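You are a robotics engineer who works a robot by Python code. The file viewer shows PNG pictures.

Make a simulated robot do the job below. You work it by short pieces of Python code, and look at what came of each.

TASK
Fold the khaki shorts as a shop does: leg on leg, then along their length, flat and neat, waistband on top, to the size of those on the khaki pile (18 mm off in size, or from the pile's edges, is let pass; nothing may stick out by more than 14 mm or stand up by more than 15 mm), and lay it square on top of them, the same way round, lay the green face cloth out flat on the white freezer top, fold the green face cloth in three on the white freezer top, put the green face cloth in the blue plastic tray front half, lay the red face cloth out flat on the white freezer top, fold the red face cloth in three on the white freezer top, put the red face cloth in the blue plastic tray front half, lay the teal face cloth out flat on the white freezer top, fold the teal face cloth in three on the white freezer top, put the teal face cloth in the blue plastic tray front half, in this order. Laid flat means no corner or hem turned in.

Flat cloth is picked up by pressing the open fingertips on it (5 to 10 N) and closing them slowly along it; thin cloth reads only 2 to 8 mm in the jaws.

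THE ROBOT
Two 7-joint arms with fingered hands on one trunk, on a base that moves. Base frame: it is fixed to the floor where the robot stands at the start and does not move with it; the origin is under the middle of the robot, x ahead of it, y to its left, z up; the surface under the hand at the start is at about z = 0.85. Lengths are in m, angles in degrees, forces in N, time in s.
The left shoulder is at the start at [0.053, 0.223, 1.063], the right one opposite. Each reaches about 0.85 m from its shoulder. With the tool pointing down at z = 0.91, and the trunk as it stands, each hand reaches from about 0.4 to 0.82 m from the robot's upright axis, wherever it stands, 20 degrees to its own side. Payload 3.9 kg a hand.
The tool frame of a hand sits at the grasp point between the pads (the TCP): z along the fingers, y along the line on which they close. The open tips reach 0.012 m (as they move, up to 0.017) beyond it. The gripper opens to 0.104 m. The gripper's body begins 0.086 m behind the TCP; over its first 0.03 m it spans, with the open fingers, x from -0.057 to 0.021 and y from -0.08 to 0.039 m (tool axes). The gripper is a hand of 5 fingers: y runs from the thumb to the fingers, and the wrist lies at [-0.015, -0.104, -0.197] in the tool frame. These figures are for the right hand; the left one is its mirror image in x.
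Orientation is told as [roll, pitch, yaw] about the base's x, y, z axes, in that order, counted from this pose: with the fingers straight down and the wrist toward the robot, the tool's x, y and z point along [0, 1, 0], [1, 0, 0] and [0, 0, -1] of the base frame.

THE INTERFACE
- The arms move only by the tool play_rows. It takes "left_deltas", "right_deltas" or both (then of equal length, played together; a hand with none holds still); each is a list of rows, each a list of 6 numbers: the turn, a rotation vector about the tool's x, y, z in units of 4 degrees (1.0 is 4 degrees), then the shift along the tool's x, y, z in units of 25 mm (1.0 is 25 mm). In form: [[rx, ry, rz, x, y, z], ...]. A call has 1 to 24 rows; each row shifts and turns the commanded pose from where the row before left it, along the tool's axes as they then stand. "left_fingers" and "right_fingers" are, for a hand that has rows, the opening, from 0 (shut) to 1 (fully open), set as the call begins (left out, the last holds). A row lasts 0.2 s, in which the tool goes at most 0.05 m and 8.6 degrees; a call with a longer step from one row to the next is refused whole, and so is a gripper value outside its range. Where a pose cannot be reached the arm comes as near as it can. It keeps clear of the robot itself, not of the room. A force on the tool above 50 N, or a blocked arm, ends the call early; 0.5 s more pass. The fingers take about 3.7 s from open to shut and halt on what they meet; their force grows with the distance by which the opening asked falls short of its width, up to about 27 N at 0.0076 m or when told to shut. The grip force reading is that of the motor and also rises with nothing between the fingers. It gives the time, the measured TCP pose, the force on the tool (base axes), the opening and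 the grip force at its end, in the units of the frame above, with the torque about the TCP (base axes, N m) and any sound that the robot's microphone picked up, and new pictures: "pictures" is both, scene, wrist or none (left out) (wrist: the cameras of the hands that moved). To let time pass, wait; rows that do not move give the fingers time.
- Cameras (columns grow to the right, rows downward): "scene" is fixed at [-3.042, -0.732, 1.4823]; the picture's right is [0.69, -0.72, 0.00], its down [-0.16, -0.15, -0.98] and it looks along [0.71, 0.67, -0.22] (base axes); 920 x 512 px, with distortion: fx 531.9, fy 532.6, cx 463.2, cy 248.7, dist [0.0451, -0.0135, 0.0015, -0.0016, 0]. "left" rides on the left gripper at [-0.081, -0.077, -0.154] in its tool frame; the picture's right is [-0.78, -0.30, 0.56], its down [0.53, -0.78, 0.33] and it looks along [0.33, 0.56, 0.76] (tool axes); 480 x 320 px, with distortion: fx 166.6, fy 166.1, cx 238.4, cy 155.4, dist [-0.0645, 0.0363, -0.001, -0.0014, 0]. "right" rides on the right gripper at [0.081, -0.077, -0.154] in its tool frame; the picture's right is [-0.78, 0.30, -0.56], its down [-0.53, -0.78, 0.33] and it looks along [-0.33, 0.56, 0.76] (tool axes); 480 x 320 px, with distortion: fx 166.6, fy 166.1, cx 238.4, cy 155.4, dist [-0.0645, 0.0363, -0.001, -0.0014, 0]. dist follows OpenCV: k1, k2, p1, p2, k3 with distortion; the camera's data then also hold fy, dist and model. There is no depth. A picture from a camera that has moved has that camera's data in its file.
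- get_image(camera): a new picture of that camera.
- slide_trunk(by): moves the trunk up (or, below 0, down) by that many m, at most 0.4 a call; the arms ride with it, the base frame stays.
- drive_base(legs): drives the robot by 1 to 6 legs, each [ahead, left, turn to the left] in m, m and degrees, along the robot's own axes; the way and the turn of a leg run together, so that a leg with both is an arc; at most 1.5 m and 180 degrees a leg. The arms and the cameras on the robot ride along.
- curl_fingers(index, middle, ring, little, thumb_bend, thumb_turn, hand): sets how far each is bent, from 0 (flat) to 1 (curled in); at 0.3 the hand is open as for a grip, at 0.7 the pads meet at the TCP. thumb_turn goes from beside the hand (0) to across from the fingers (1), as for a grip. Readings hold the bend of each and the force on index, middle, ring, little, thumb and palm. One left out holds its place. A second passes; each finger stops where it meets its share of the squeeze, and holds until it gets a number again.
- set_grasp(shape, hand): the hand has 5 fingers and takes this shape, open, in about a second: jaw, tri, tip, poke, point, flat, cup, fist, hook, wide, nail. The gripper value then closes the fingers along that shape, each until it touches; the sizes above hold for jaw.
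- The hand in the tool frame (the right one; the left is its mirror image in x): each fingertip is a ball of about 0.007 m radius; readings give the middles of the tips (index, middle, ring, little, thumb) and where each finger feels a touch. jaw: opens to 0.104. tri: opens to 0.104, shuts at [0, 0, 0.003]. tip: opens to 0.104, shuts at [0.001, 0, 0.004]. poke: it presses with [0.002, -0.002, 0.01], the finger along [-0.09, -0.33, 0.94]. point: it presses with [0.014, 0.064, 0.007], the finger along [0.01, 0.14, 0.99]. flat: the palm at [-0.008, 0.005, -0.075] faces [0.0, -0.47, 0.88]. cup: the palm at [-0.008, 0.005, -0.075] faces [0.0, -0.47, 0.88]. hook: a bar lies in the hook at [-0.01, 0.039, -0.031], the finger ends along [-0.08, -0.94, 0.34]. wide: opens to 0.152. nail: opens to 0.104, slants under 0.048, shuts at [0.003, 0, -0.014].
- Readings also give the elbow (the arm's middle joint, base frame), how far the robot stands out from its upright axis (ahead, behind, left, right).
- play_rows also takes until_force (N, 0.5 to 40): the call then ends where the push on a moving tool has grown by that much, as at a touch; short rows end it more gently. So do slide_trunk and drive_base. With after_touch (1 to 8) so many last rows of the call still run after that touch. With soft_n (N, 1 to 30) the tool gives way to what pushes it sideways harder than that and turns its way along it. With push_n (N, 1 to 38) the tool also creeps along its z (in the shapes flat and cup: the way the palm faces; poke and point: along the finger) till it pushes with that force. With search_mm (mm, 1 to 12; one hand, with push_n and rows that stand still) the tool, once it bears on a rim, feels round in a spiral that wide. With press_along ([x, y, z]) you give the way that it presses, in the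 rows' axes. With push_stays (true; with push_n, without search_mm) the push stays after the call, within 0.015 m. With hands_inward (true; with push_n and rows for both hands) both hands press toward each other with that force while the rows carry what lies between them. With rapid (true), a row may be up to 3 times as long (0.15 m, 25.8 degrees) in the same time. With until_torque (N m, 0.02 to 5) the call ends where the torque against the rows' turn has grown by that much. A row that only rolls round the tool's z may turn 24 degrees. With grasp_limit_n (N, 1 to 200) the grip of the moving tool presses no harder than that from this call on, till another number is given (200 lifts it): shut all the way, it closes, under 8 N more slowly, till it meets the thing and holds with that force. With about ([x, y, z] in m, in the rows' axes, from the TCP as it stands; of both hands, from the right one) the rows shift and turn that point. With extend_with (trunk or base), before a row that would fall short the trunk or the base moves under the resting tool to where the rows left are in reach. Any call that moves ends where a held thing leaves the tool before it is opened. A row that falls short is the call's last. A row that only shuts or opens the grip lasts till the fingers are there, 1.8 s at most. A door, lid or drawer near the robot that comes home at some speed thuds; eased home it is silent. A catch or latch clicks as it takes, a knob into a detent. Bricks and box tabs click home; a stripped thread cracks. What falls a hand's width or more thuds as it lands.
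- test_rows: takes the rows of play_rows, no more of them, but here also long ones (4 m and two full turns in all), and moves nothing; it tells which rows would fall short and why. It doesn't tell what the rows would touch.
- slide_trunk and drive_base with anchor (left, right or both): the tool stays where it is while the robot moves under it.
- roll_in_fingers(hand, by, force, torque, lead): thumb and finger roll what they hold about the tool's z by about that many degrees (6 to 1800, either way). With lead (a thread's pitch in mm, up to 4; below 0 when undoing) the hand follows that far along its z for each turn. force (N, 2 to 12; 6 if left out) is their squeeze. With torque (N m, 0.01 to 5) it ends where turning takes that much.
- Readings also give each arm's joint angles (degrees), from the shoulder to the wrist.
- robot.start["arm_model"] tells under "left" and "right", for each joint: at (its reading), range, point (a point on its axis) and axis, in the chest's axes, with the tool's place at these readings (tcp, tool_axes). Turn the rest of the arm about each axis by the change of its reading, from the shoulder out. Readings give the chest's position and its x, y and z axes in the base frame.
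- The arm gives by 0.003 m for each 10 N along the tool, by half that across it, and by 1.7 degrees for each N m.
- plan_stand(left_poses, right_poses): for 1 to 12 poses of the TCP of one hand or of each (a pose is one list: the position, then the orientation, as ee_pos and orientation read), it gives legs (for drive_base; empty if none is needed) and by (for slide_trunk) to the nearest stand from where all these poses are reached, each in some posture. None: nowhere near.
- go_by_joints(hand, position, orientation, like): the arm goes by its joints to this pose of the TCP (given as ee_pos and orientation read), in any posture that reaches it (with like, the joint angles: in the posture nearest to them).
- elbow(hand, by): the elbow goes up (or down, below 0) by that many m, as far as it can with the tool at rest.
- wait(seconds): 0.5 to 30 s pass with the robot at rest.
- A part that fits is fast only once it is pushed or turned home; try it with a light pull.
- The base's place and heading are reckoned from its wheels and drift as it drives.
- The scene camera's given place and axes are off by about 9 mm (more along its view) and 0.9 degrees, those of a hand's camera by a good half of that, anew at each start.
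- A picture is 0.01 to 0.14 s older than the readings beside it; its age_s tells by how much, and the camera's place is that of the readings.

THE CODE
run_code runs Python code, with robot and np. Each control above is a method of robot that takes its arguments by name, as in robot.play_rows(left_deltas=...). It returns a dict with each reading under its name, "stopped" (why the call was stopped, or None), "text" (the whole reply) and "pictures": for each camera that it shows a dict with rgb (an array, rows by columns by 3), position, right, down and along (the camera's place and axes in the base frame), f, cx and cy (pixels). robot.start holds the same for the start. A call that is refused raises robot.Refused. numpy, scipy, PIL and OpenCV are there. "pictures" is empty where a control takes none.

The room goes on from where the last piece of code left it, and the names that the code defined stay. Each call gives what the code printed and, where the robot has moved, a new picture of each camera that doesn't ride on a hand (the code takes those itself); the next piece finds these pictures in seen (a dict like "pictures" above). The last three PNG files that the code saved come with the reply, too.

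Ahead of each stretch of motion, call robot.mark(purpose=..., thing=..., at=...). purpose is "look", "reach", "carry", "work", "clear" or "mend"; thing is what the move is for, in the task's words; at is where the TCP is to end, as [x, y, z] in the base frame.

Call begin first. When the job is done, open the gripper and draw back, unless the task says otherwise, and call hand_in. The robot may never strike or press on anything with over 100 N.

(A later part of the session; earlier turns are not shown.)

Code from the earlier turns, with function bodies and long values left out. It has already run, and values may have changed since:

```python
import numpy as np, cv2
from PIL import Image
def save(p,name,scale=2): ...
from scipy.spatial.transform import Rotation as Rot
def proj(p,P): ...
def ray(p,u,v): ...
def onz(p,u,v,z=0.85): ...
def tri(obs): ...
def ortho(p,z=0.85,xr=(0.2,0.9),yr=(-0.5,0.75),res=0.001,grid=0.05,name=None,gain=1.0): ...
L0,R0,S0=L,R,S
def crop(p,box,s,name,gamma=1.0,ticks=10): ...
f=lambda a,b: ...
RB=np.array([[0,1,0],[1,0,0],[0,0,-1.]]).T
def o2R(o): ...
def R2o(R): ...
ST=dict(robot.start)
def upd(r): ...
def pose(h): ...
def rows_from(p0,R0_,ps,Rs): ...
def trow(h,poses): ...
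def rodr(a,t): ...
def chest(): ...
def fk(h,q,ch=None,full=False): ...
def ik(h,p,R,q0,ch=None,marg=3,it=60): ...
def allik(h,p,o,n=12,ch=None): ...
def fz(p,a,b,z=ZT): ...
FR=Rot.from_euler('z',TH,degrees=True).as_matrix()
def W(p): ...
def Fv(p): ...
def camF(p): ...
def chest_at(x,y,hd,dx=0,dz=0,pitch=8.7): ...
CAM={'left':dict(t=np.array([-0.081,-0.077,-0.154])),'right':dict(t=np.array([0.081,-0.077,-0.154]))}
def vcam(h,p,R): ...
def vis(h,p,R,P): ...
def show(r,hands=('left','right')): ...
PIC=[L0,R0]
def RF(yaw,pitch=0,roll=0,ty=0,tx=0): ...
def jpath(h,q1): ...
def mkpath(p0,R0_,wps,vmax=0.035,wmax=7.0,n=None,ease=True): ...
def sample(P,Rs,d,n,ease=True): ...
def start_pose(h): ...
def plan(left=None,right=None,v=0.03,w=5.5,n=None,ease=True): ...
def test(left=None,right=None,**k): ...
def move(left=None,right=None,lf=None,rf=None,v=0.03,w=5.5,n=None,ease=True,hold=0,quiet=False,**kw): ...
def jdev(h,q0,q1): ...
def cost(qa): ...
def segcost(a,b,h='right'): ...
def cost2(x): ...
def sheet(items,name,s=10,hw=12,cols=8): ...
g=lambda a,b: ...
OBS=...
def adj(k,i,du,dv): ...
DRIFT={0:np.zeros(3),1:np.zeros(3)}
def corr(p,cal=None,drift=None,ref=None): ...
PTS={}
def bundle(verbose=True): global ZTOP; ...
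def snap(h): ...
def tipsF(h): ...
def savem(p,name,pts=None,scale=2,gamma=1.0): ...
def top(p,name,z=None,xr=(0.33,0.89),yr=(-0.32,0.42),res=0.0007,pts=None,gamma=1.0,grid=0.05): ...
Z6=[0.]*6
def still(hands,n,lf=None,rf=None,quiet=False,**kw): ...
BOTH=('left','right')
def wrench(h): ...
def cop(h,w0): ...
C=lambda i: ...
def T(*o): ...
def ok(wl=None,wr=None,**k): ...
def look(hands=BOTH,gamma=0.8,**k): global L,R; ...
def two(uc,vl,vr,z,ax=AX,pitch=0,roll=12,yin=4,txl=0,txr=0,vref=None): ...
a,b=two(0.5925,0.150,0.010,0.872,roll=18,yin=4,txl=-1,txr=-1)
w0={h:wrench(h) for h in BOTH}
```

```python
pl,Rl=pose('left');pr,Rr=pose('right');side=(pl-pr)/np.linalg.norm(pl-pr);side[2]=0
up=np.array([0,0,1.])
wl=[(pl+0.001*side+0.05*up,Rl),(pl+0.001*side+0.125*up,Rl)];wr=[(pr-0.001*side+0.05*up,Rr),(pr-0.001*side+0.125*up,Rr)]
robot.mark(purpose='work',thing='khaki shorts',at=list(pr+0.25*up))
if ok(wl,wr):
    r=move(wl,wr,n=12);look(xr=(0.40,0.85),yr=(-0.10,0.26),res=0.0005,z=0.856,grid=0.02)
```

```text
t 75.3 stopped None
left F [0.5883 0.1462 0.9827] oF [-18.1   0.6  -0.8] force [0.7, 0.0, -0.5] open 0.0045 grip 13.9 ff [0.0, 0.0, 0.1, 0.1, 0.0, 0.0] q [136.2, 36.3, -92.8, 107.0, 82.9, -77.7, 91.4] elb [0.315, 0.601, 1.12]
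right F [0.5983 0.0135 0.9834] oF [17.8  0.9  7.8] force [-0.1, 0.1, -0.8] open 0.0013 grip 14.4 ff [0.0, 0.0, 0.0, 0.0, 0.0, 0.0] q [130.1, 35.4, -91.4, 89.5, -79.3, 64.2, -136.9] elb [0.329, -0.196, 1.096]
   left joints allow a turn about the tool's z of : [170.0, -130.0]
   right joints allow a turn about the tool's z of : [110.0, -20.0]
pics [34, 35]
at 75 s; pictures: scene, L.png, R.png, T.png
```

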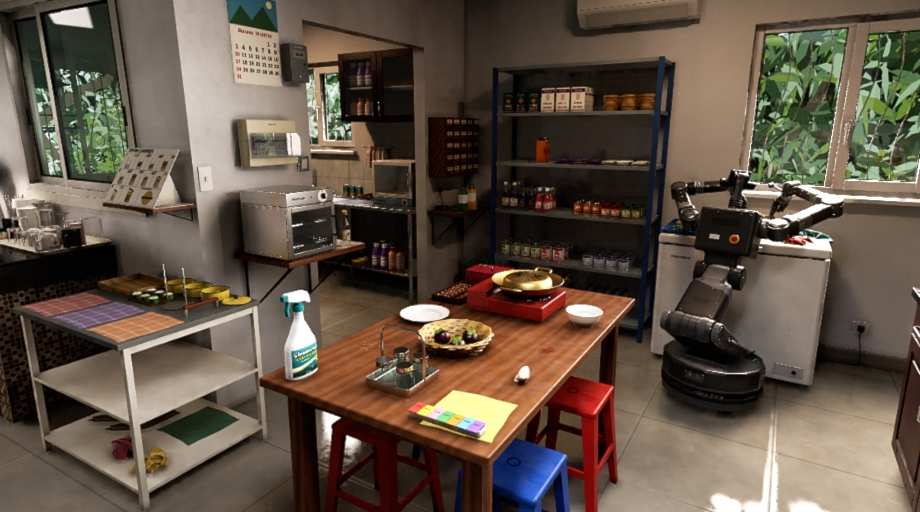

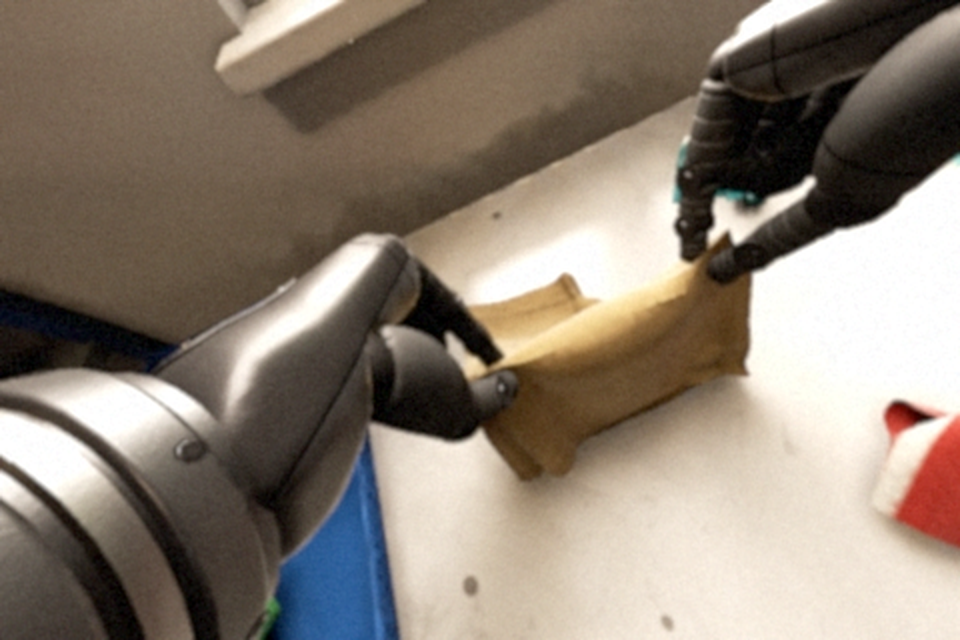

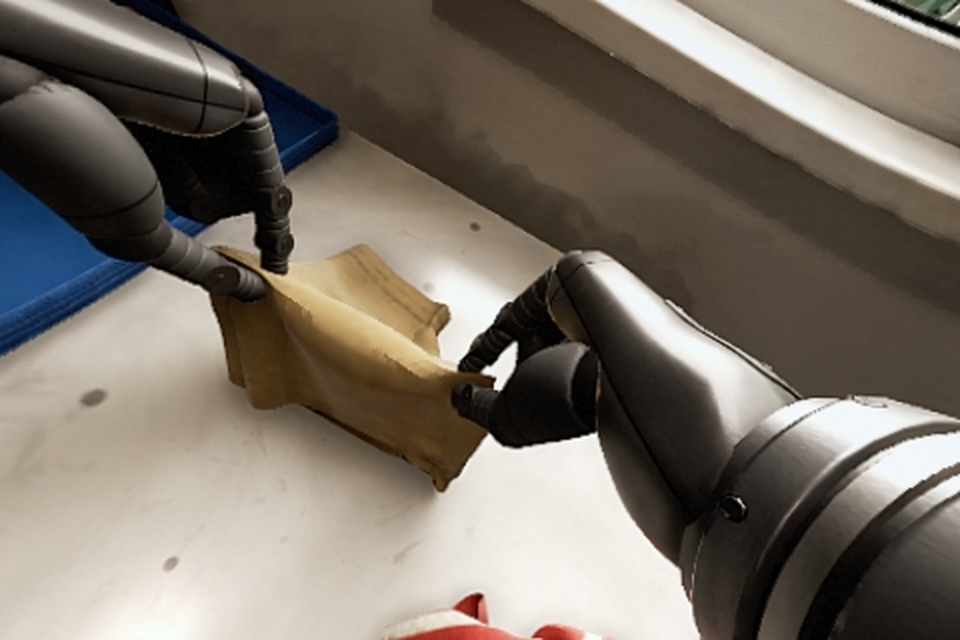

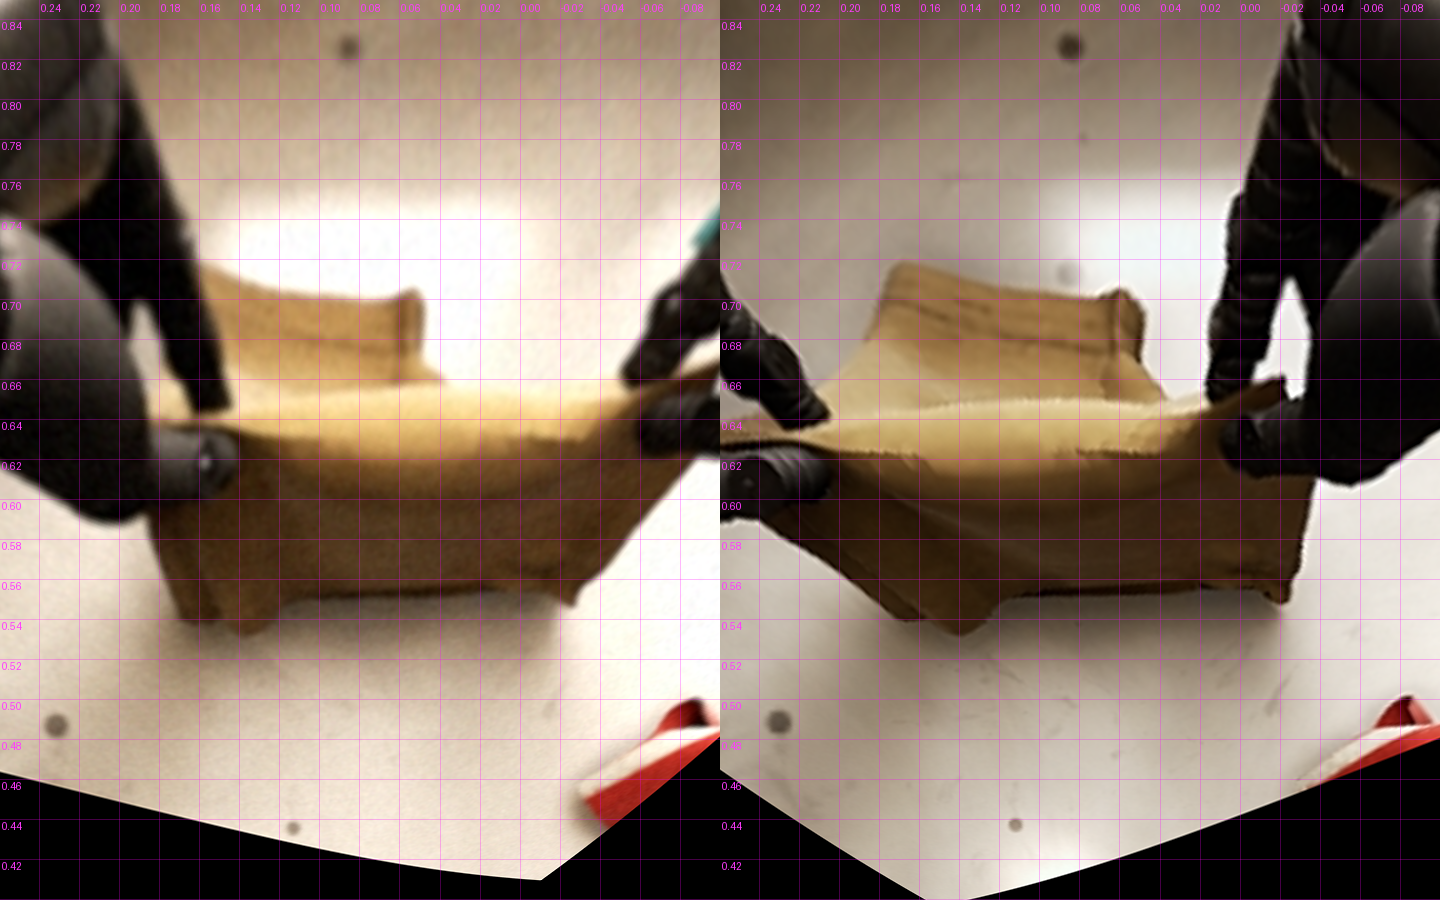

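```python
def pair(u,v,z,ax=0,pitch=0,half=0.0665,rl=18,rr=18,yin=4,tx=0.7):
    Z=Rot.from_euler('z',ax,degrees=True).as_matrix();A=FR@Z@Rot.from_euler('y',-pitch,degrees=True).as_matrix()
    def one(s,roll): return (W(np.array([u,v,z])+Z@[0,s*half,0]),A@Rot.from_euler('z',-s*yin,degrees=True).as_matrix()@Rot.from_euler('x',-s*roll,degrees=True).as_matrix()@RB@Rot.from_euler('x',tx,degrees=True).as_matrix())
    return one(1,rl),one(-1,rr)
def mv2(prs,test_first=True,**k):
    wl=[p[0] for p in prs];wr=[p[1] for p in prs]
    if test_first and not ok(wl,wr): print('NOT MOVED');return
    return move(wl,wr,**k)
robot.mark(purpose='carry',thing='khaki shorts',at=list(W((0.64,0.39,0.9))))
r=mv2([pair(0.61,0.08,1.05,4.3,8),pair(0.63,0.085,1.115,3,18)],n=10)
look()
for vb,ub in((0.30,0.035),(0.33,0.035),(0.36,0.035)):
    b0=W((ub,vb,0));ch=chest_at(b0[0],b0[1],12.4,0.036,-0.077,15.4)
    for P in[pair(0.855,0.457,1.085,0,42,rl=12,rr=24),pair(0.75,0.457,0.99,0,40,rl=12,rr=24),pair(0.64,0.457,0.895,0,35,rl=12,rr=24)]:
        s=''
        for h,(p,Rr) in zip(BOTH,P):
            q,e=ik(h,p,Rr,ST[h+'_joint angles'],ch);pts=fk(h,q,ch,True)[2]@FR
            seg=pts[3]+np.linspace(0,1,20)[:,None]*(pts[5]-pts[3])
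            s+=' %s %s e%.3f elb%s'%(h[0],np.round(q).astype(int),e,np.round(pts[3],2))+(' post %.3f'%np.linalg.norm(seg[:,:2]-[0.58,0.695],axis=1).min() if h=='left' else '')
        print(vb,s)
```

```text
t 77.9 stopped None
left F [0.6274 0.1514 1.1153] oF [-16.6 -17.4  -1.3] force [0.9, -0.3, -0.5] open 0.0045 grip 13.3 ff [0.0, 0.0, 0.1, 0.0, 0.1, 0.0] q [145.4, 33.1, -90.5, 96.9, 76.7, -78.9, 81.2] elb [0.295, 0.585, 1.167]
right F [0.6339 0.0186 1.115 ] oF [ 16.6 -17.    7.9] force [0.2, 0.1, -1.0] open 0.0013 grip 13.9 ff [0.0, 0.0, 0.0, 0.0, 0.0, 0.0] q [136.8, 31.9, -86.2, 81.0, -83.3, 59.9, -140.8] elb [0.32, -0.179, 1.135]
   left joints allow a turn about the tool's z of : [150.0, -100.0]
   right joints allow a turn about the tool's z of : [110.0, -20.0]
pics [36, 37]
0.3  l [126  35 -94  60  74 -29  33] e0.000 elb[0.38 0.69 1.08] post 0.074 r [ 124   -3  -96   37 -115   28 -123] e0.000 elb[0.43 0.11 1.09]
0.3  l [124  55 -99  98  43 -35  68] e0.000 elb[0.32 0.78 1.05] post 0.102 r [ 121   14  -97   83 -150   47  -83] e0.000 elb[0.43 0.02 1.06]
0.3  l [ 120   69 -104  123   27  -43   83] e0.000 elb[0.26 0.82 1.01] post 0.169 r [ 115   18 -100  108 -160   64  -69] e0.000 elb[ 0.43 -0.01  1.03]
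0.33  l [126  33 -95  61  69 -30  40] e0.000 elb[0.39 0.71 1.08] post 0.067 r [ 125    3  -95   43 -117   28 -122] e0.000 elb[0.43 0.11 1.09]
0.33  l [124  51 -99  98  39 -38  73] e0.000 elb[0.33 0.79 1.05] post 0.098 r [ 120   19  -96   86 -150   46  -85] e0.000 elb[0.43 0.02 1.06]
0.33  l [ 120   64 -105  124   25  -48   87] e0.000 elb[0.28 0.84 1.02] post 0.168 r [ 115   24 -100  112 -161   63  -70] e0.000 elb[ 0.43 -0.01  1.03]
0.36  l [127  30 -95  61  64 -32  45] e0.000 elb[0.4  0.73 1.09] post 0.060 r [ 125    8  -95   48 -117   28 -122] e0.000 elb[0.43 0.11 1.09]
0.36  l [124  47 -99  99  37 -41  77] e0.000 elb[0.35 0.81 1.06] post 0.094 r [ 119   23  -95   89 -150   45  -87] e0.000 elb[0.42 0.02 1.05]
0.36  l [ 120   59 -105  125   24  -52   91] e0.000 elb[0.3  0.85 1.03] post 0.166 r [ 114   29  -99  115 -161   61  -72] e0.000 elb[ 0.41 -0.01  1.02]
at 79 s; pictures: scene, L.png, R.png, T.png
```

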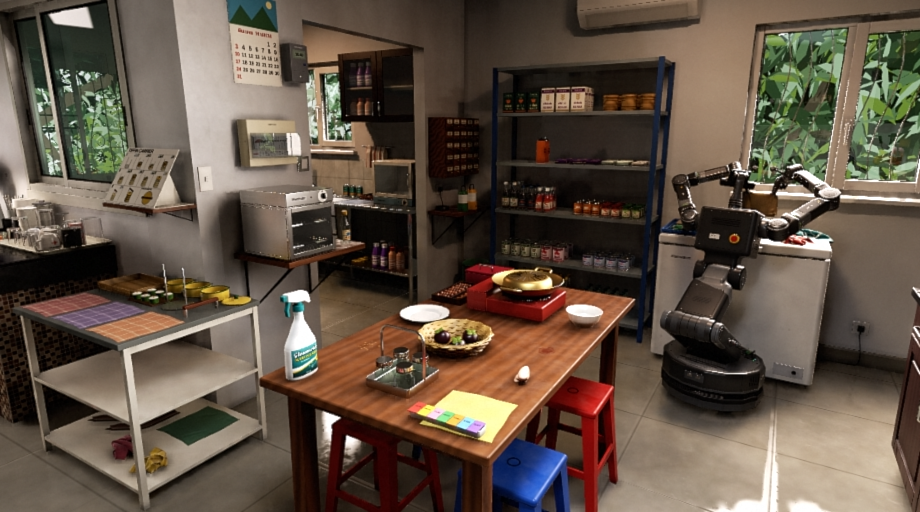

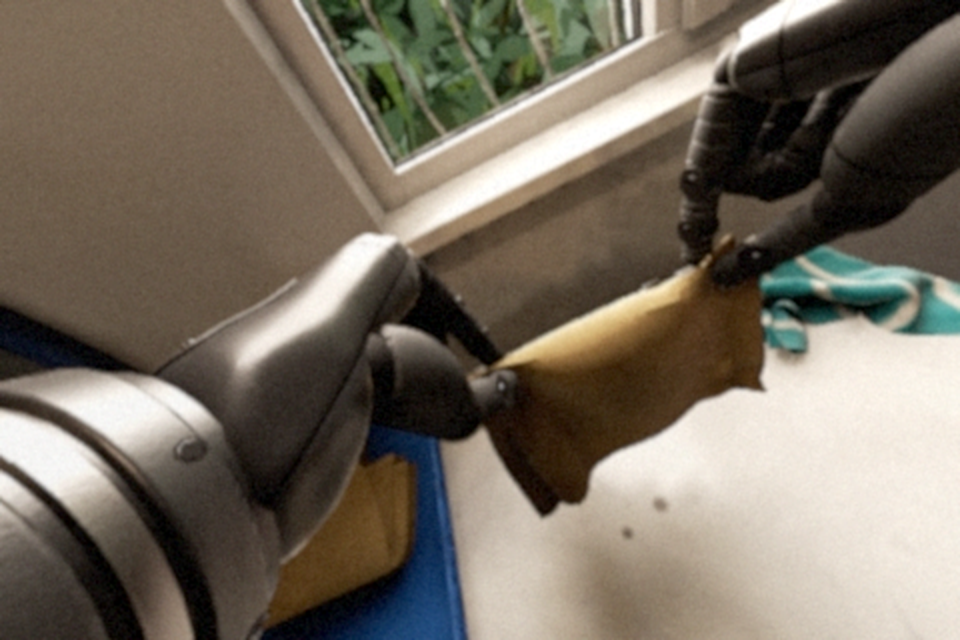

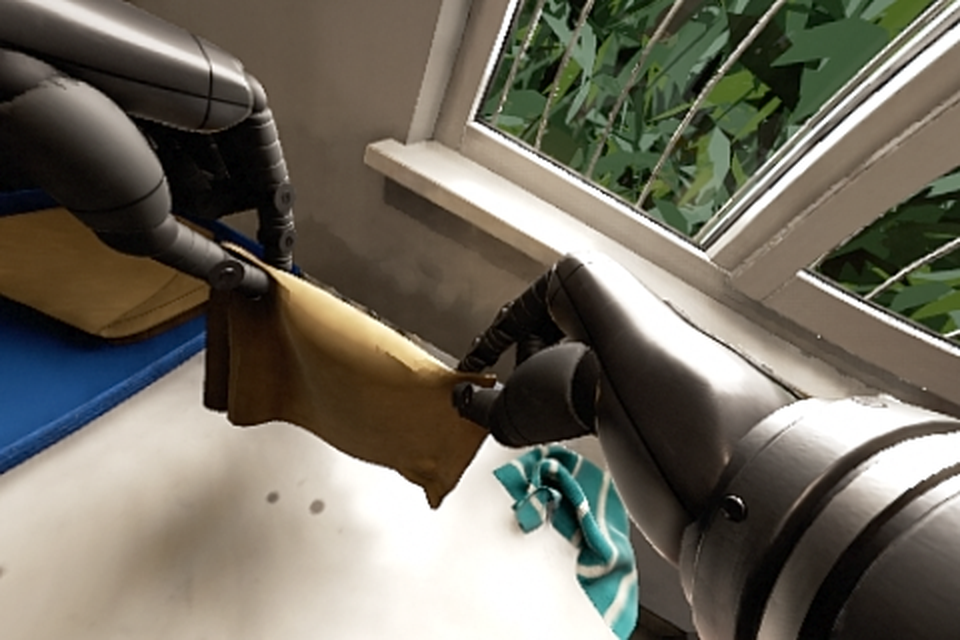

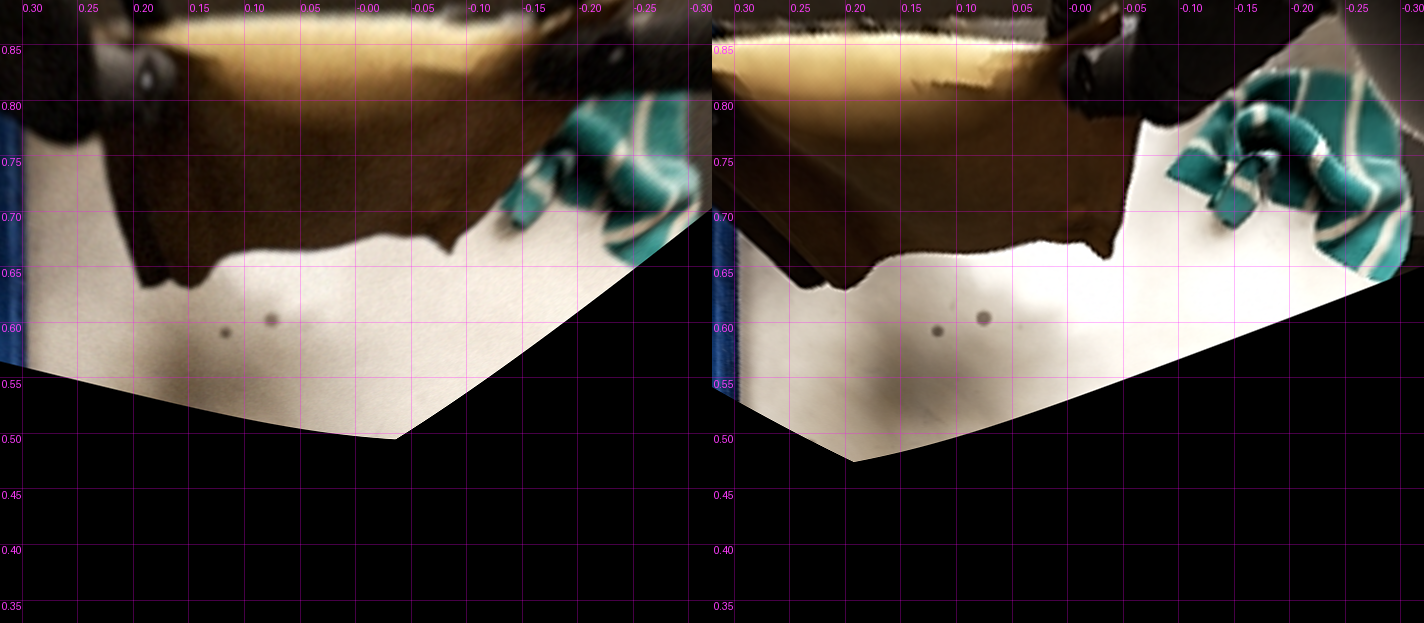

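```python
def vline(obs):
    A=[];b=[]
    for i,uv in obs:
        c=C(i);d=ray(c,*uv);n=np.array([-d[1],d[0]]);n/=np.linalg.norm(n);A.append(n);b.append(n@c['position'][:2])
    x=np.linalg.lstsq(np.array(A),np.array(b),rcond=None)[0];return x,np.array(A)@x-b
print('rear post right edge',vline([(0,f(20,236)),(0,f(420,408)),(2,g(10,158)),(2,g(270,272)),(34,g(10,290)),(34,g(150,340)),(36,g(10,305)),(36,g(130,362))]))
print('rear post left edge',vline([(0,f(20,290)),(0,f(380,432)),(2,g(10,192)),(2,g(250,285)),(34,g(10,318)),(34,g(140,360)),(36,g(10,340)),(36,g(110,368))]))
Sc=camF(S0)
print([np.round(proj(Sc,P),1) for P in[(0.853,0.30,0.875),(0.38,0.30,0.875),(0.38,0.595,0.875)]],'seen (720.5,222) (712,233.5) (660,228.5)')
for uv in[(642,342.7),(636.7,342.7),(653,215),(648,215),(651,327)]:
    d=ray(Sc,*uv);print(uv,[np.round(Sc['position']+d*(u-Sc['position'][0])/d[0],3) for u in(0.5,0.58,0.9)])
```

```text
rear post right edge (array([0.9822, 0.7241]), array([ 0.002 , -0.0041,  0.006 , -0.0047,  0.    , -0.0073,  0.0037,  0.0043]))
rear post left edge (array([0.9766, 0.7695]), array([ 0.0016, -0.0115,  0.0082, -0.0011, -0.0026, -0.0132,  0.001 ,  0.0175]))
[array([722. , 221.1]), array([712.8, 232.3]), array([661.4, 227.8])] seen (720.5,222) (712,233.5) (660,228.5)
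(642, 342.7) [array([0.5  , 0.685, 0.037]), array([0.58 , 0.701, 0.005]), array([ 0.9  ,  0.767, -0.122])]
(636.7, 342.7) [array([0.5  , 0.72 , 0.029]), array([ 0.58 ,  0.738, -0.003]), array([ 0.9  ,  0.806, -0.131])]
(653, 215) [array([0.5  , 0.676, 0.934]), array([0.58 , 0.693, 0.922]), array([0.9  , 0.758, 0.874])]
(648, 215) [array([0.5  , 0.708, 0.932]), array([0.58 , 0.725, 0.919]), array([0.9  , 0.793, 0.871])]
(651, 327) [array([0.5  , 0.633, 0.163]), array([0.58 , 0.649, 0.134]), array([0.9  , 0.71 , 0.017])]
at 79 s; pictures: none, as the robot has not moved
```

```python
robot.mark(purpose='carry',thing='khaki shorts',at=list(W((0.855,0.39,1.10))))
r=show(robot.drive_base(legs=[[-0.0115,0.1033,12.5]]));print(ST['robot x, y, heading'],Fv(np.r_[ST['robot x, y, heading'][:2],0]))
STAND=2;DRIFT[2]=DRIFT[1].copy()
look(yr=(0.0,0.64))
```

```text
t 80.5 stopped None
left F [0.6225 0.3862 1.1149] oF [-16.6 -17.3  11.4] force [0.7, -0.1, -0.6] open 0.0045 grip 14.1 ff [0.0, 0.0, 0.0, 0.0, 0.0, 0.0] q [145.5, 33.1, -90.4, 97.0, 76.7, -78.9, 81.3] elb [0.18, 0.744, 1.167]
right F [0.6586 0.2581 1.1148] oF [ 16.7 -16.9  20.4] force [0.3, 0.2, -0.4] open 0.0013 grip 13.3 ff [0.0, 0.0, 0.0, 0.0, 0.0, 0.1] q [136.9, 31.9, -86.2, 80.9, -83.3, 60.0, -140.6] elb [0.373, 0.003, 1.135]
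[-0.0326, 0.3013, 12.7] [0.0329 0.3013 0.    ]
pics [38, 39]
at 81 s; pictures: scene, L.png, R.png, T.png
```

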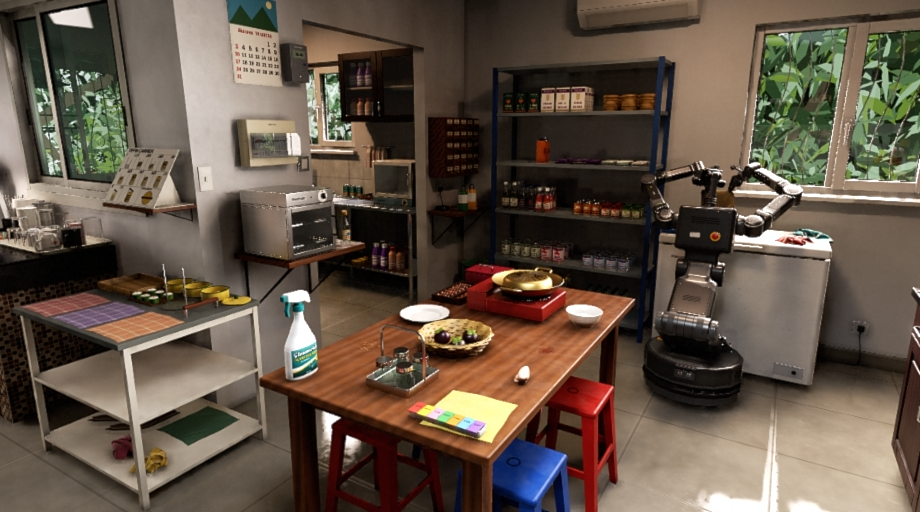

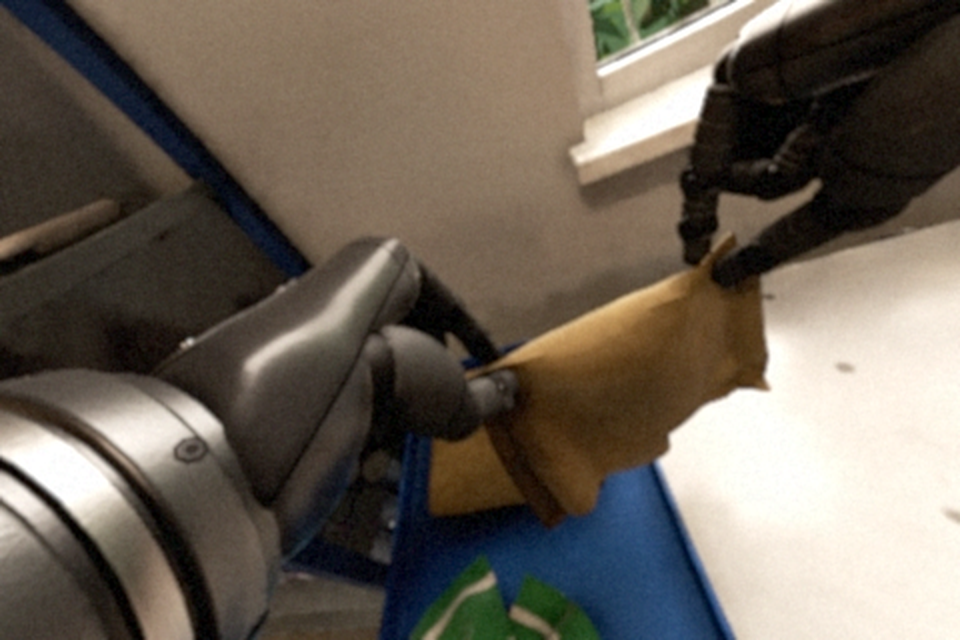

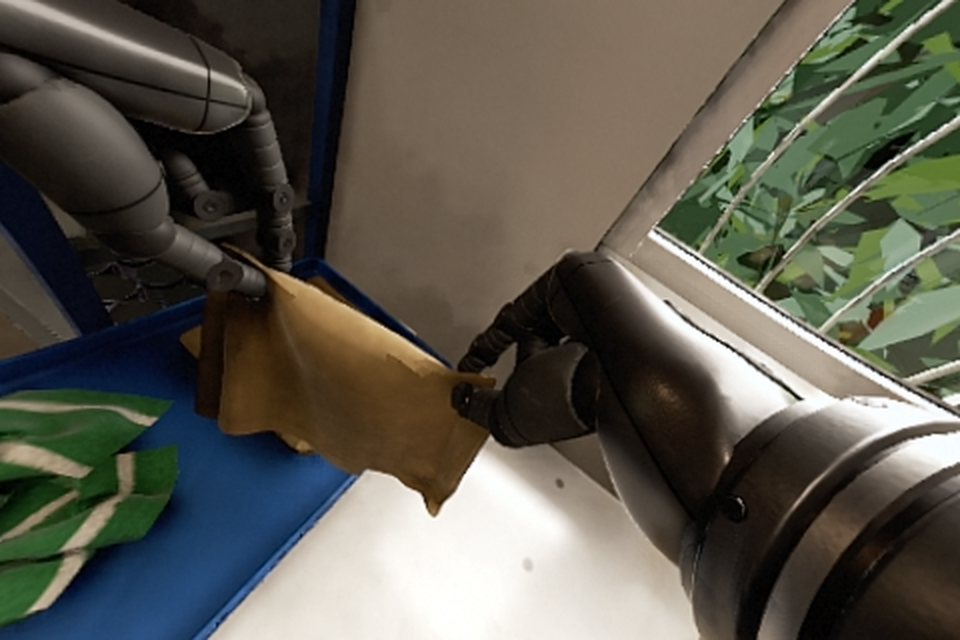

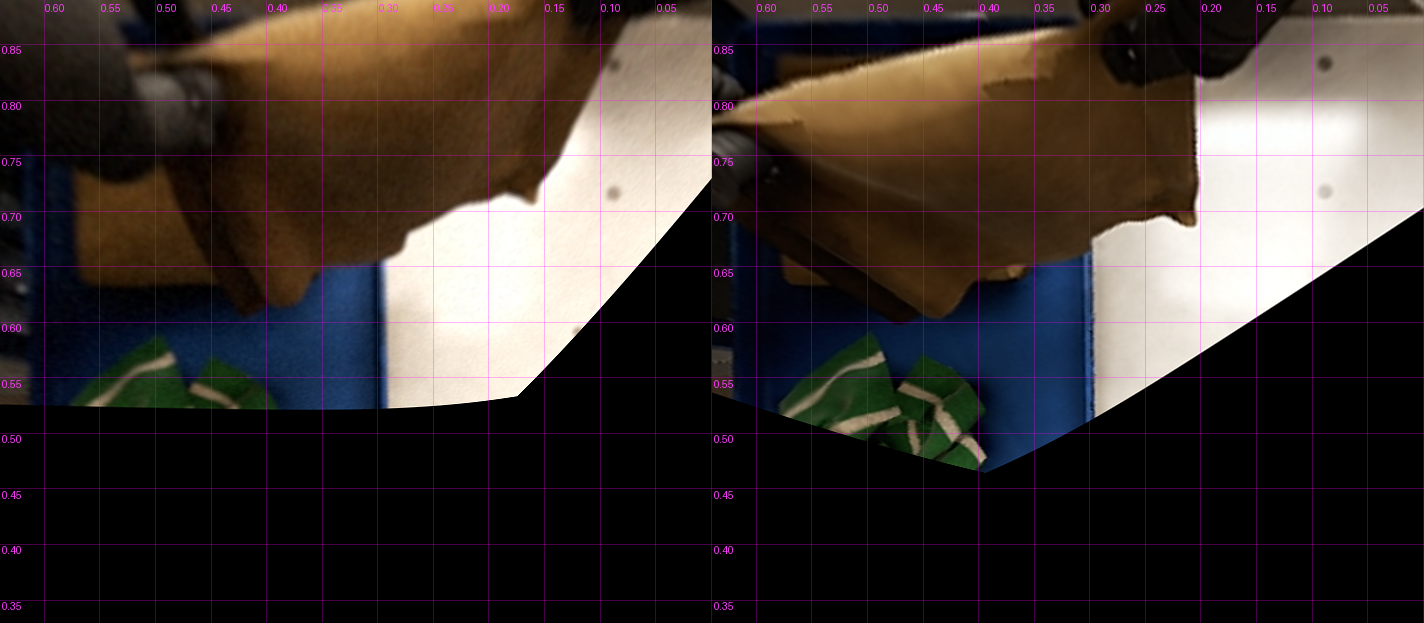

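```python
def finddot(i,P,rad=4):
    p=PIC[i];uv=proj(corr(p),P)
    if not(8<uv[0]<471 and 8<uv[1]<311):return None
    gimg=cv2.GaussianBlur(np.asarray(p['rgb']).astype(np.float32).mean(2),(0,0),0.7);u,v=int(round(uv[0])),int(round(uv[1]));w=7
    a=gimg[v-w:v+w+1,u-w:u+w+1];border=np.r_[a[0],a[-1],a[:,0],a[:,-1]]
    Y,X=np.mgrid[-w:w+1,-w:w+1];m=np.maximum(abs(X),abs(Y))>=w-1
    co=np.linalg.lstsq(np.c_[X[m],Y[m],np.ones(m.sum())],a[m],rcond=None)[0];bg=co[0]*X+co[1]*Y+co[2];d=bg-a
    if d.max()<12 or np.std(d[m])>0.15*d.max():return None
    wgt=np.clip(d-0.4*d.max(),0,None);c=np.array([u+(wgt*X).sum()/wgt.sum(),v+(wgt*Y).sum()/wgt.sum()])
    return tuple(c) if np.linalg.norm(c-uv)<rad else None
PTS.update(D=np.array([0.717,0.088,0.85]),E=np.array([0.591,0.117,0.85]),G=np.array([0.602,0.076,0.85]));PLANE=['A','B','C','D','E','G']
def adddots(ids):
    for k in PLANE:
        for i in ids:
            c=finddot(i,PTS[k])
            if c is not None:OBS.setdefault(k,{})[i]=c
adddots(range(5,len(PIC)));print({k:len(OBS.get(k,[])) for k in PLANE})
for k in PLANE[:]:
    if len(OBS.get(k,[]))<2:OBS.pop(k,None)
bundle()
print('front post',vline([(39,g(112,325)),(39,g(40,205))]+[]), 'ray',[np.round(C(39)['position']+ray(C(39),*g(112,325))*(v-C(39)['position'][1])/ray(C(39),*g(112,325))[1],3) for v in(0.70,0.72,0.76)],[np.round(C(39)['position']+ray(C(39),*g(78,335))*(v-C(39)['position'][1])/ray(C(39),*g(78,335))[1],3) for v in(0.70,0.72,0.76)])
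crop(PIC[38],(195,205,290,290),9,'L.png',0.6);crop(PIC[39],(75,115,200,240),7,'R.png',0.6);crop(PIC[37],(0,85,125,195),8,'T.png',0.6)
```

```text
{'A': 11, 'B': 8, 'C': 4, 'D': 2, 'E': 2, 'G': 2}
z 0.8499936427662476 cal {'left': array([-5.87,  4.34,  5.18,  0.1 , -0.51, -0.06]), 'right': array([ 5.63, -3.36, -1.93, -0.39, -0.14, -0.22])} {2: array([0., 0., 0.]), 0: array([-1.4,  1.5,  0.1]), 1: array([0.7, 0.6, 0. ])}
A [0.8359 0.086  0.8499] {0: (0.6, 0.1), 1: (0.1, -0.2), 2: (0.3, -0.3), 3: (0.7, -0.0), 4: (0.2, 0.4), 22: (-0.0, 0.1), 32: (-0.3, -0.1), 33: (0.1, -0.2), 34: (-0.0, 0.0), 35: (-0.1, -0.0), 39: (-0.0, 0.0)}
B [0.4352 0.1155 0.8501] {0: (-0.1, 0.4), 1: (-0.1, 0.0), 2: (-0.1, -0.3), 3: (-0.1, 0.0), 4: (-0.7, 0.9), 15: (0.5, 0.5), 19: (1.2, 0.1), 21: (0.6, -0.3)}
C [0.4888 0.2366 0.85  ] {3: (0.3, 0.3), 4: (0.4, 0.0), 6: (-0.5, -0.4), 34: (-0.3, 0.2)}
hemLo [0.4182 0.2034 0.8582] {0: (-1.1, 0.1), 2: (0.4, -0.1), 3: (0.2, 0.5)}
hemLi [0.4581 0.0142 0.8528] {1: (-0.0, 0.0), 3: (-0.1, -0.1), 4: (0.1, -0.4), 6: (-0.8, 0.1)}
hemRi [ 0.4699 -0.0403  0.8531] {1: (0.3, -0.5), 4: (0.5, 0.0), 6: (-0.7, -0.1)}
wL [0.76   0.1829 0.8608] {0: (-0.9, 0.4), 1: (-0.4, 0.8), 2: (-0.5, -0.8), 3: (0.3, 0.4)}
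hanL [0.3276 0.2712 0.8303] {0: (1.2, -0.7), 2: (-0.3, -0.3), 3: (-0.6, 0.1), 6: (-0.9, -0.5)}
hanR [0.3294 0.0304 0.8318] {1: (0.1, -0.2), 3: (-0.1, 0.2)}
crotch [0.5917 0.0148 0.8523] {0: (0.0, -1.2), 1: (0.0, 0.2), 3: (0.7, -0.1), 4: (0.1, 0.4), 6: (-1.5, 0.2), 5: (0.6, -0.1)}
D [0.7196 0.0868 0.85  ] {38: (0.3, -0.2), 39: (-0.3, -0.2)}
E [0.594  0.1185 0.85  ] {36: (0.0, -0.2), 37: (-0.2, 0.1)}
G [0.6059 0.0766 0.85  ] {36: (0.0, -0.2), 37: (-0.2, 0.1)}
front post (array([0.5338, 0.2447]), array([ 0., -0.])) ray [array([0.615, 0.7  , 0.772]), array([0.618, 0.72 , 0.75 ]), array([0.625, 0.76 , 0.707])] [array([0.585, 0.7  , 0.773]), array([0.587, 0.72 , 0.751]), array([0.592, 0.76 , 0.708])]
at 81 s; pictures: L.png, R.png, T.png
```

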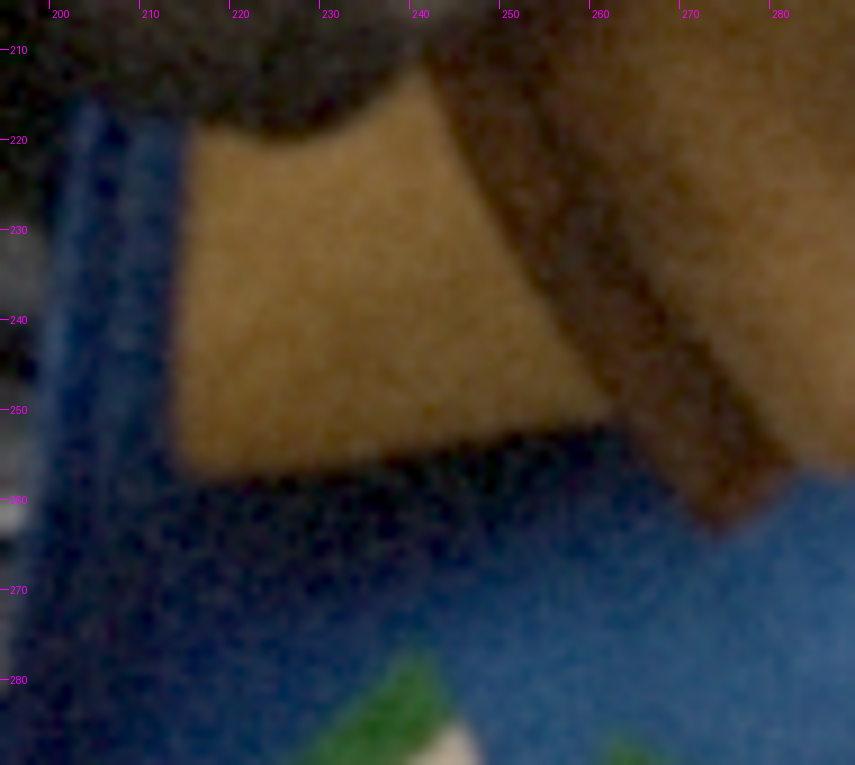

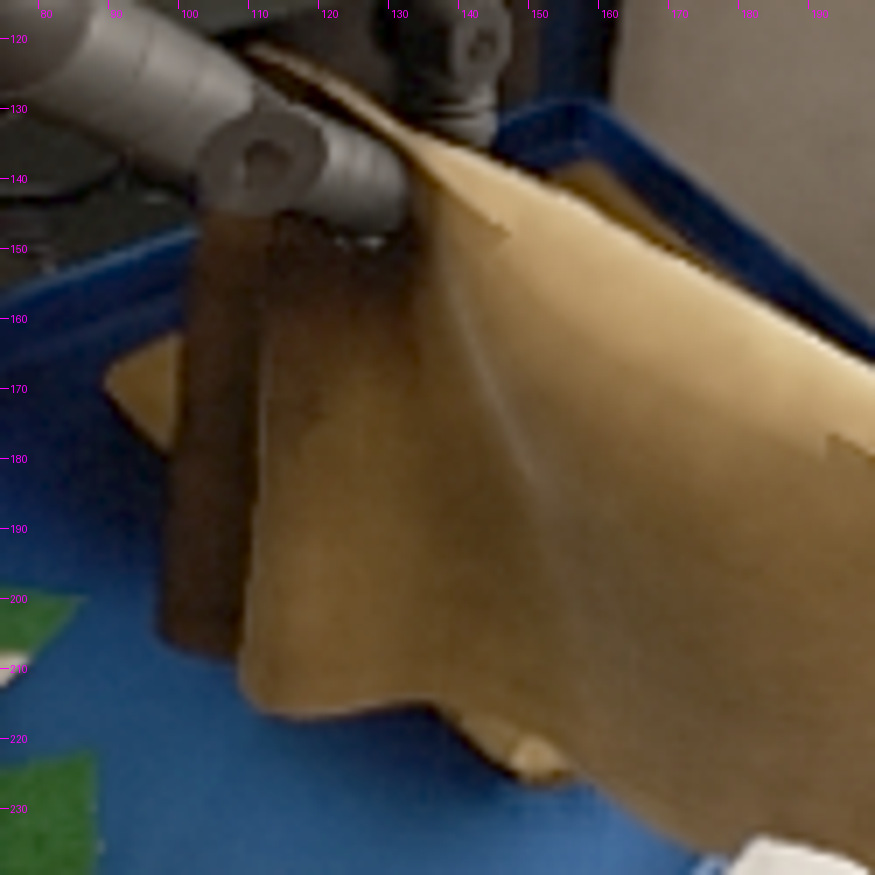

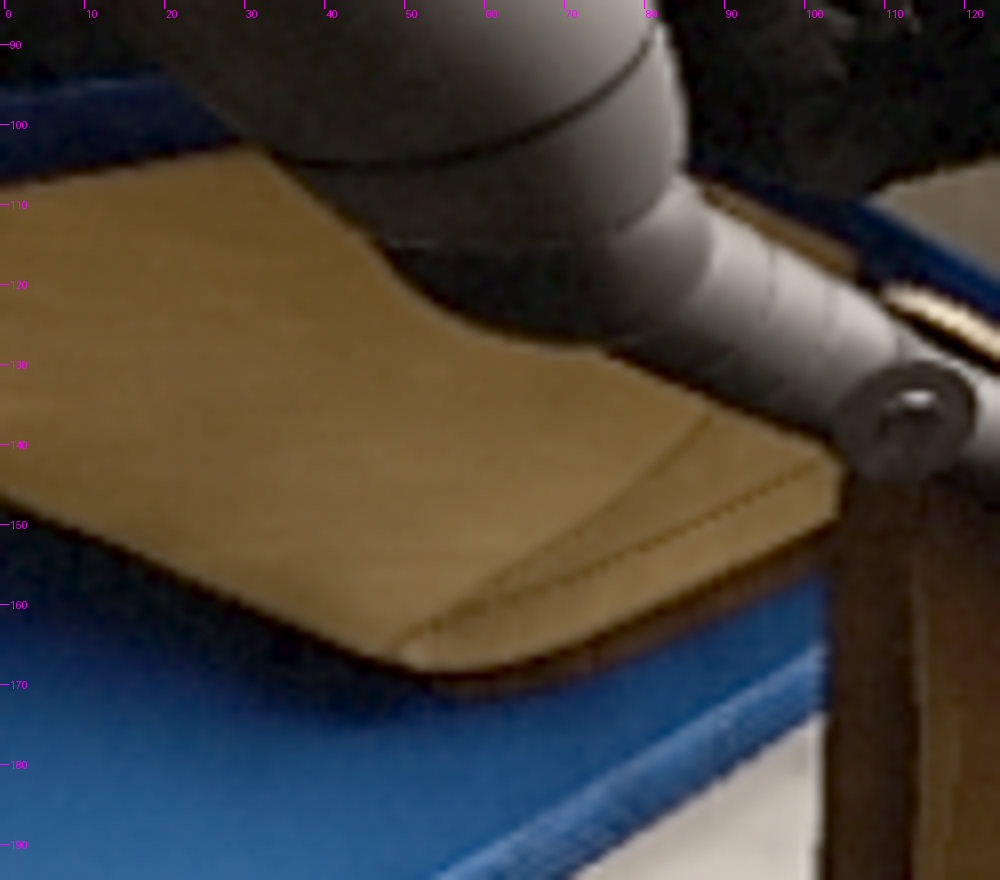

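```python
def hline(obs,k):
    "edge parallel to the other horizontal axis; k=0 gives (u,z), k=1 gives (v,z)"
    A=[];b=[]
    for i,u,v in obs:
        c=C(i);d=ray(c,u,v);n=np.array([-d[2],d[k]]);n/=np.linalg.norm(n);A.append(n);b.append(n@c['position'][[k,2]])
    x=np.linalg.lstsq(np.array(A),np.array(b),rcond=None)[0];print(np.round(x,4),np.round((np.array(A)@x-b)*1000,1));return x
print('left');hline([(38,213.5,250),(38,215.5,221),(39,91,167),(39,100,162.5),(39,155,138.5),(37,0,107.5),(37,30,102.5),(17,1,211),(17,18,215.5)],1)
print('near');hline([(38,222,257.5),(38,260,251.5),(39,98,178),(37,0,146.5),(37,45,166.5),(17,60,191),(17,110,137),(4,256,318),(4,265,252),(16,478,292),(0,222,169),(0,260,130)],0)
print('far waist');hline([(39,162,139),(39,171,149),(4,160,310),(4,175,248),(37,92,108),(37,105,116),(16,271.5,315),(0,212,114),(32,30,152),(32,68,134)],0)
for nm,uv in dict(up=(16,283.5,249),lo=(16,288.5,233),lo2=(16,290.5,225.5)).items():print(nm,[np.round(onz(C(uv[0]),*uv[1:],z),3) for z in(0.86,0.875,0.885)])
print('right');hline([(16,292,230.5),(17,46,54.5),(37,102,150),(24,250,268),(14,310,285)][:3],1)
Image.fromarray(np.hstack([top(PIC[i],None,z=0.882,xr=(0.58,0.88),yr=(0.30,0.60),res=0.0006,gamma=0.6,grid=0.02) for i in(37,38,17)])).save('T.png')
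```

```text
left
[0.5574 0.8805] [ 0.2 -2.1  3.5  1.7 -2.   0.3 -1.  -0.8  0.1]
near
[0.6306 0.8728] [ 2.9  1.5 -0.4 -1.2 -3.6  1.2 -1.   0.7 -1.   0.4  1.3 -0.7]
far waist
[0.8165 0.8885] [-1.2  4.   2.5 -2.  -1.7 -0.4 -1.  -0.8  0.7  0. ]
up [array([0.78 , 0.364, 0.86 ]), array([0.772, 0.361, 0.875]), array([0.767, 0.359, 0.885])]
lo [array([0.763, 0.346, 0.86 ]), array([0.756, 0.344, 0.875]), array([0.751, 0.342, 0.885])]
lo2 [array([0.755, 0.337, 0.86 ]), array([0.749, 0.336, 0.875]), array([0.744, 0.335, 0.885])]
right
[0.3424 0.8736] [ 0.1 -0.2  0. ]
at 81 s; pictures: T.png
```

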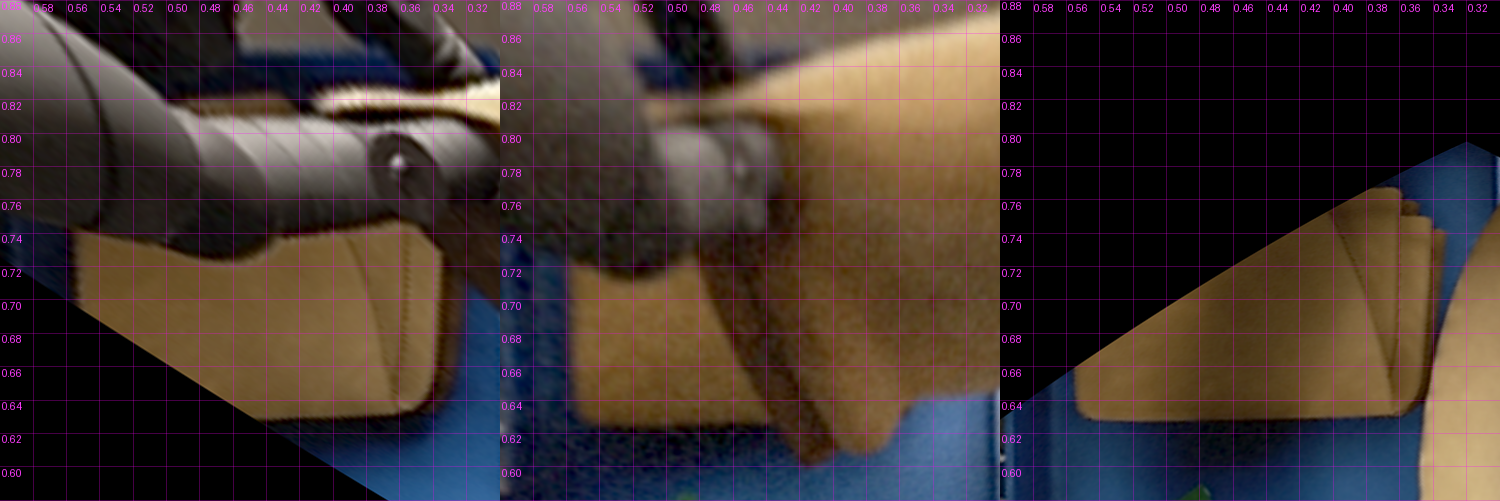

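```python
VC=0.4535;kw=dict(rl=13,rr=23)
P1=[pair(0.74,0.41,1.115,7,30,rl=15,rr=21),pair(0.862,VC,1.098,0.6,43,**kw)]
P2=[pair(0.850,VC,1.055,0.6,43,**kw),pair(0.812,VC,1.013,0.6,42,**kw),pair(0.765,VC,0.995,0.6,41,**kw),pair(0.70,VC,0.95,0.6,39,**kw),pair(0.655,VC,0.914,0.6,37,**kw),pair(0.637,VC,0.90,0.6,36,**kw)]
print(ok([p[0] for p in P1+P2],[p[1] for p in P1+P2]))
a,b=P1[-1];print(np.linalg.norm(a[0]+a[1]@CAM['left']['t']-b[0]-b[1]@CAM['right']['t']))
robot.mark(purpose='carry',thing='khaki shorts',at=list(P2[-1][1][0]))
r=mv2(P1[:1],n=7)
def postgap():
    pts=fk('left',ST['left_joint angles'],full=True)[2]@FR;seg=pts[3]+np.linspace(0,1,20)[:,None]*(pts[5]-pts[3]);print('post gap',np.linalg.norm(seg[:,:2]-[0.585,0.70],axis=1).min(),np.round(pts[3],2),np.round(pts[5],2))
postgap()
```

```text
True
0.08374183360304752
t 85.0 stopped None
left F [0.7321 0.4765 1.1152] oF [-12.7 -29.5   2.6] force [0.9, -0.2, -0.5] open 0.0042 grip 13.6 ff [0.0, 0.0, 0.0, 0.1, 0.1, 0.0] q [136.9, 40.5, -91.7, 85.2, 68.5, -57.7, 57.4] elb [0.178, 0.78, 1.119]
right F [0.7481 0.3445 1.1157] oF [ 18.5 -29.4  11.8] force [0.1, 0.6, -0.5] open 0.0013 grip 14.6 ff [0.1, 0.0, 0.0, 0.0, 0.0, 0.0] q [133.8, 16.3, -91.3, 67.8, -102.9, 45.8, -125.2] elb [0.39, 0.093, 1.134]
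   left joints allow a turn about the tool's z of : [90.0, -100.0]
   right joints allow a turn about the tool's z of : [70.0, -20.0]
post gap 0.15374536448797524 [0.34 0.72 1.12] [0.54 0.52 1.23]
at 85 s; pictures: scene
```

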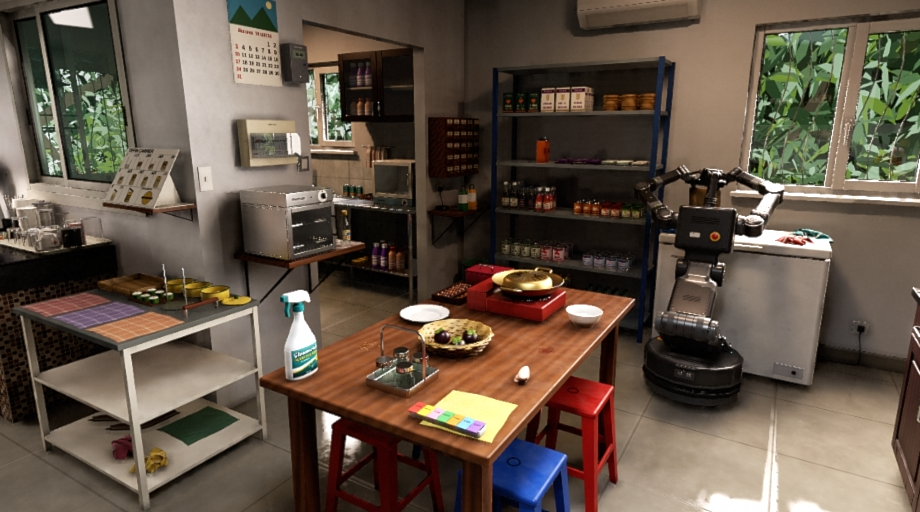

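```python
r=mv2(P1[1:],n=9,hold=2);postgap()
look(xr=(0.55,0.92),yr=(0.28,0.64),res=0.0006,z=0.885,gamma=0.6,grid=0.02)
```

```text
t 89.4 stopped None
left F [0.8617 0.52   1.0976] oF [ -9.  -42.   -5.4] force [0.9, -0.4, -0.4] open 0.0042 grip 13.9 ff [0.0, 0.0, 0.0, 0.1, 0.0, 0.1] q [125.3, 32.8, -90.8, 56.7, 74.4, -30.4, 30.3] elb [0.23, 0.753, 1.08]
right F [0.8627 0.3881 1.0974] oF [ 18.8 -42.3   6.5] force [0.1, 0.4, -0.9] open 0.0006 grip 14.0 ff [0.1, 0.0, 0.0, 0.1, 0.1, 0.0] q [124.9, -3.4, -94.1, 33.8, -112.9, 27.6, -128.4] elb [0.391, 0.208, 1.09]
   left_mean force : [1.07, -0.4, -0.39]
   right_mean force : [0.13, 0.37, -0.72]
   left joints allow a turn about the tool's z of : [0.0, -80.0]
   right joints allow a turn about the tool's z of : [30.0, 0.0]
post gap 0.08348799182856131 [0.39 0.69 1.08] [0.66 0.58 1.17]
pics [40, 41]
at 90 s; pictures: scene, L.png, R.png, T.png
```

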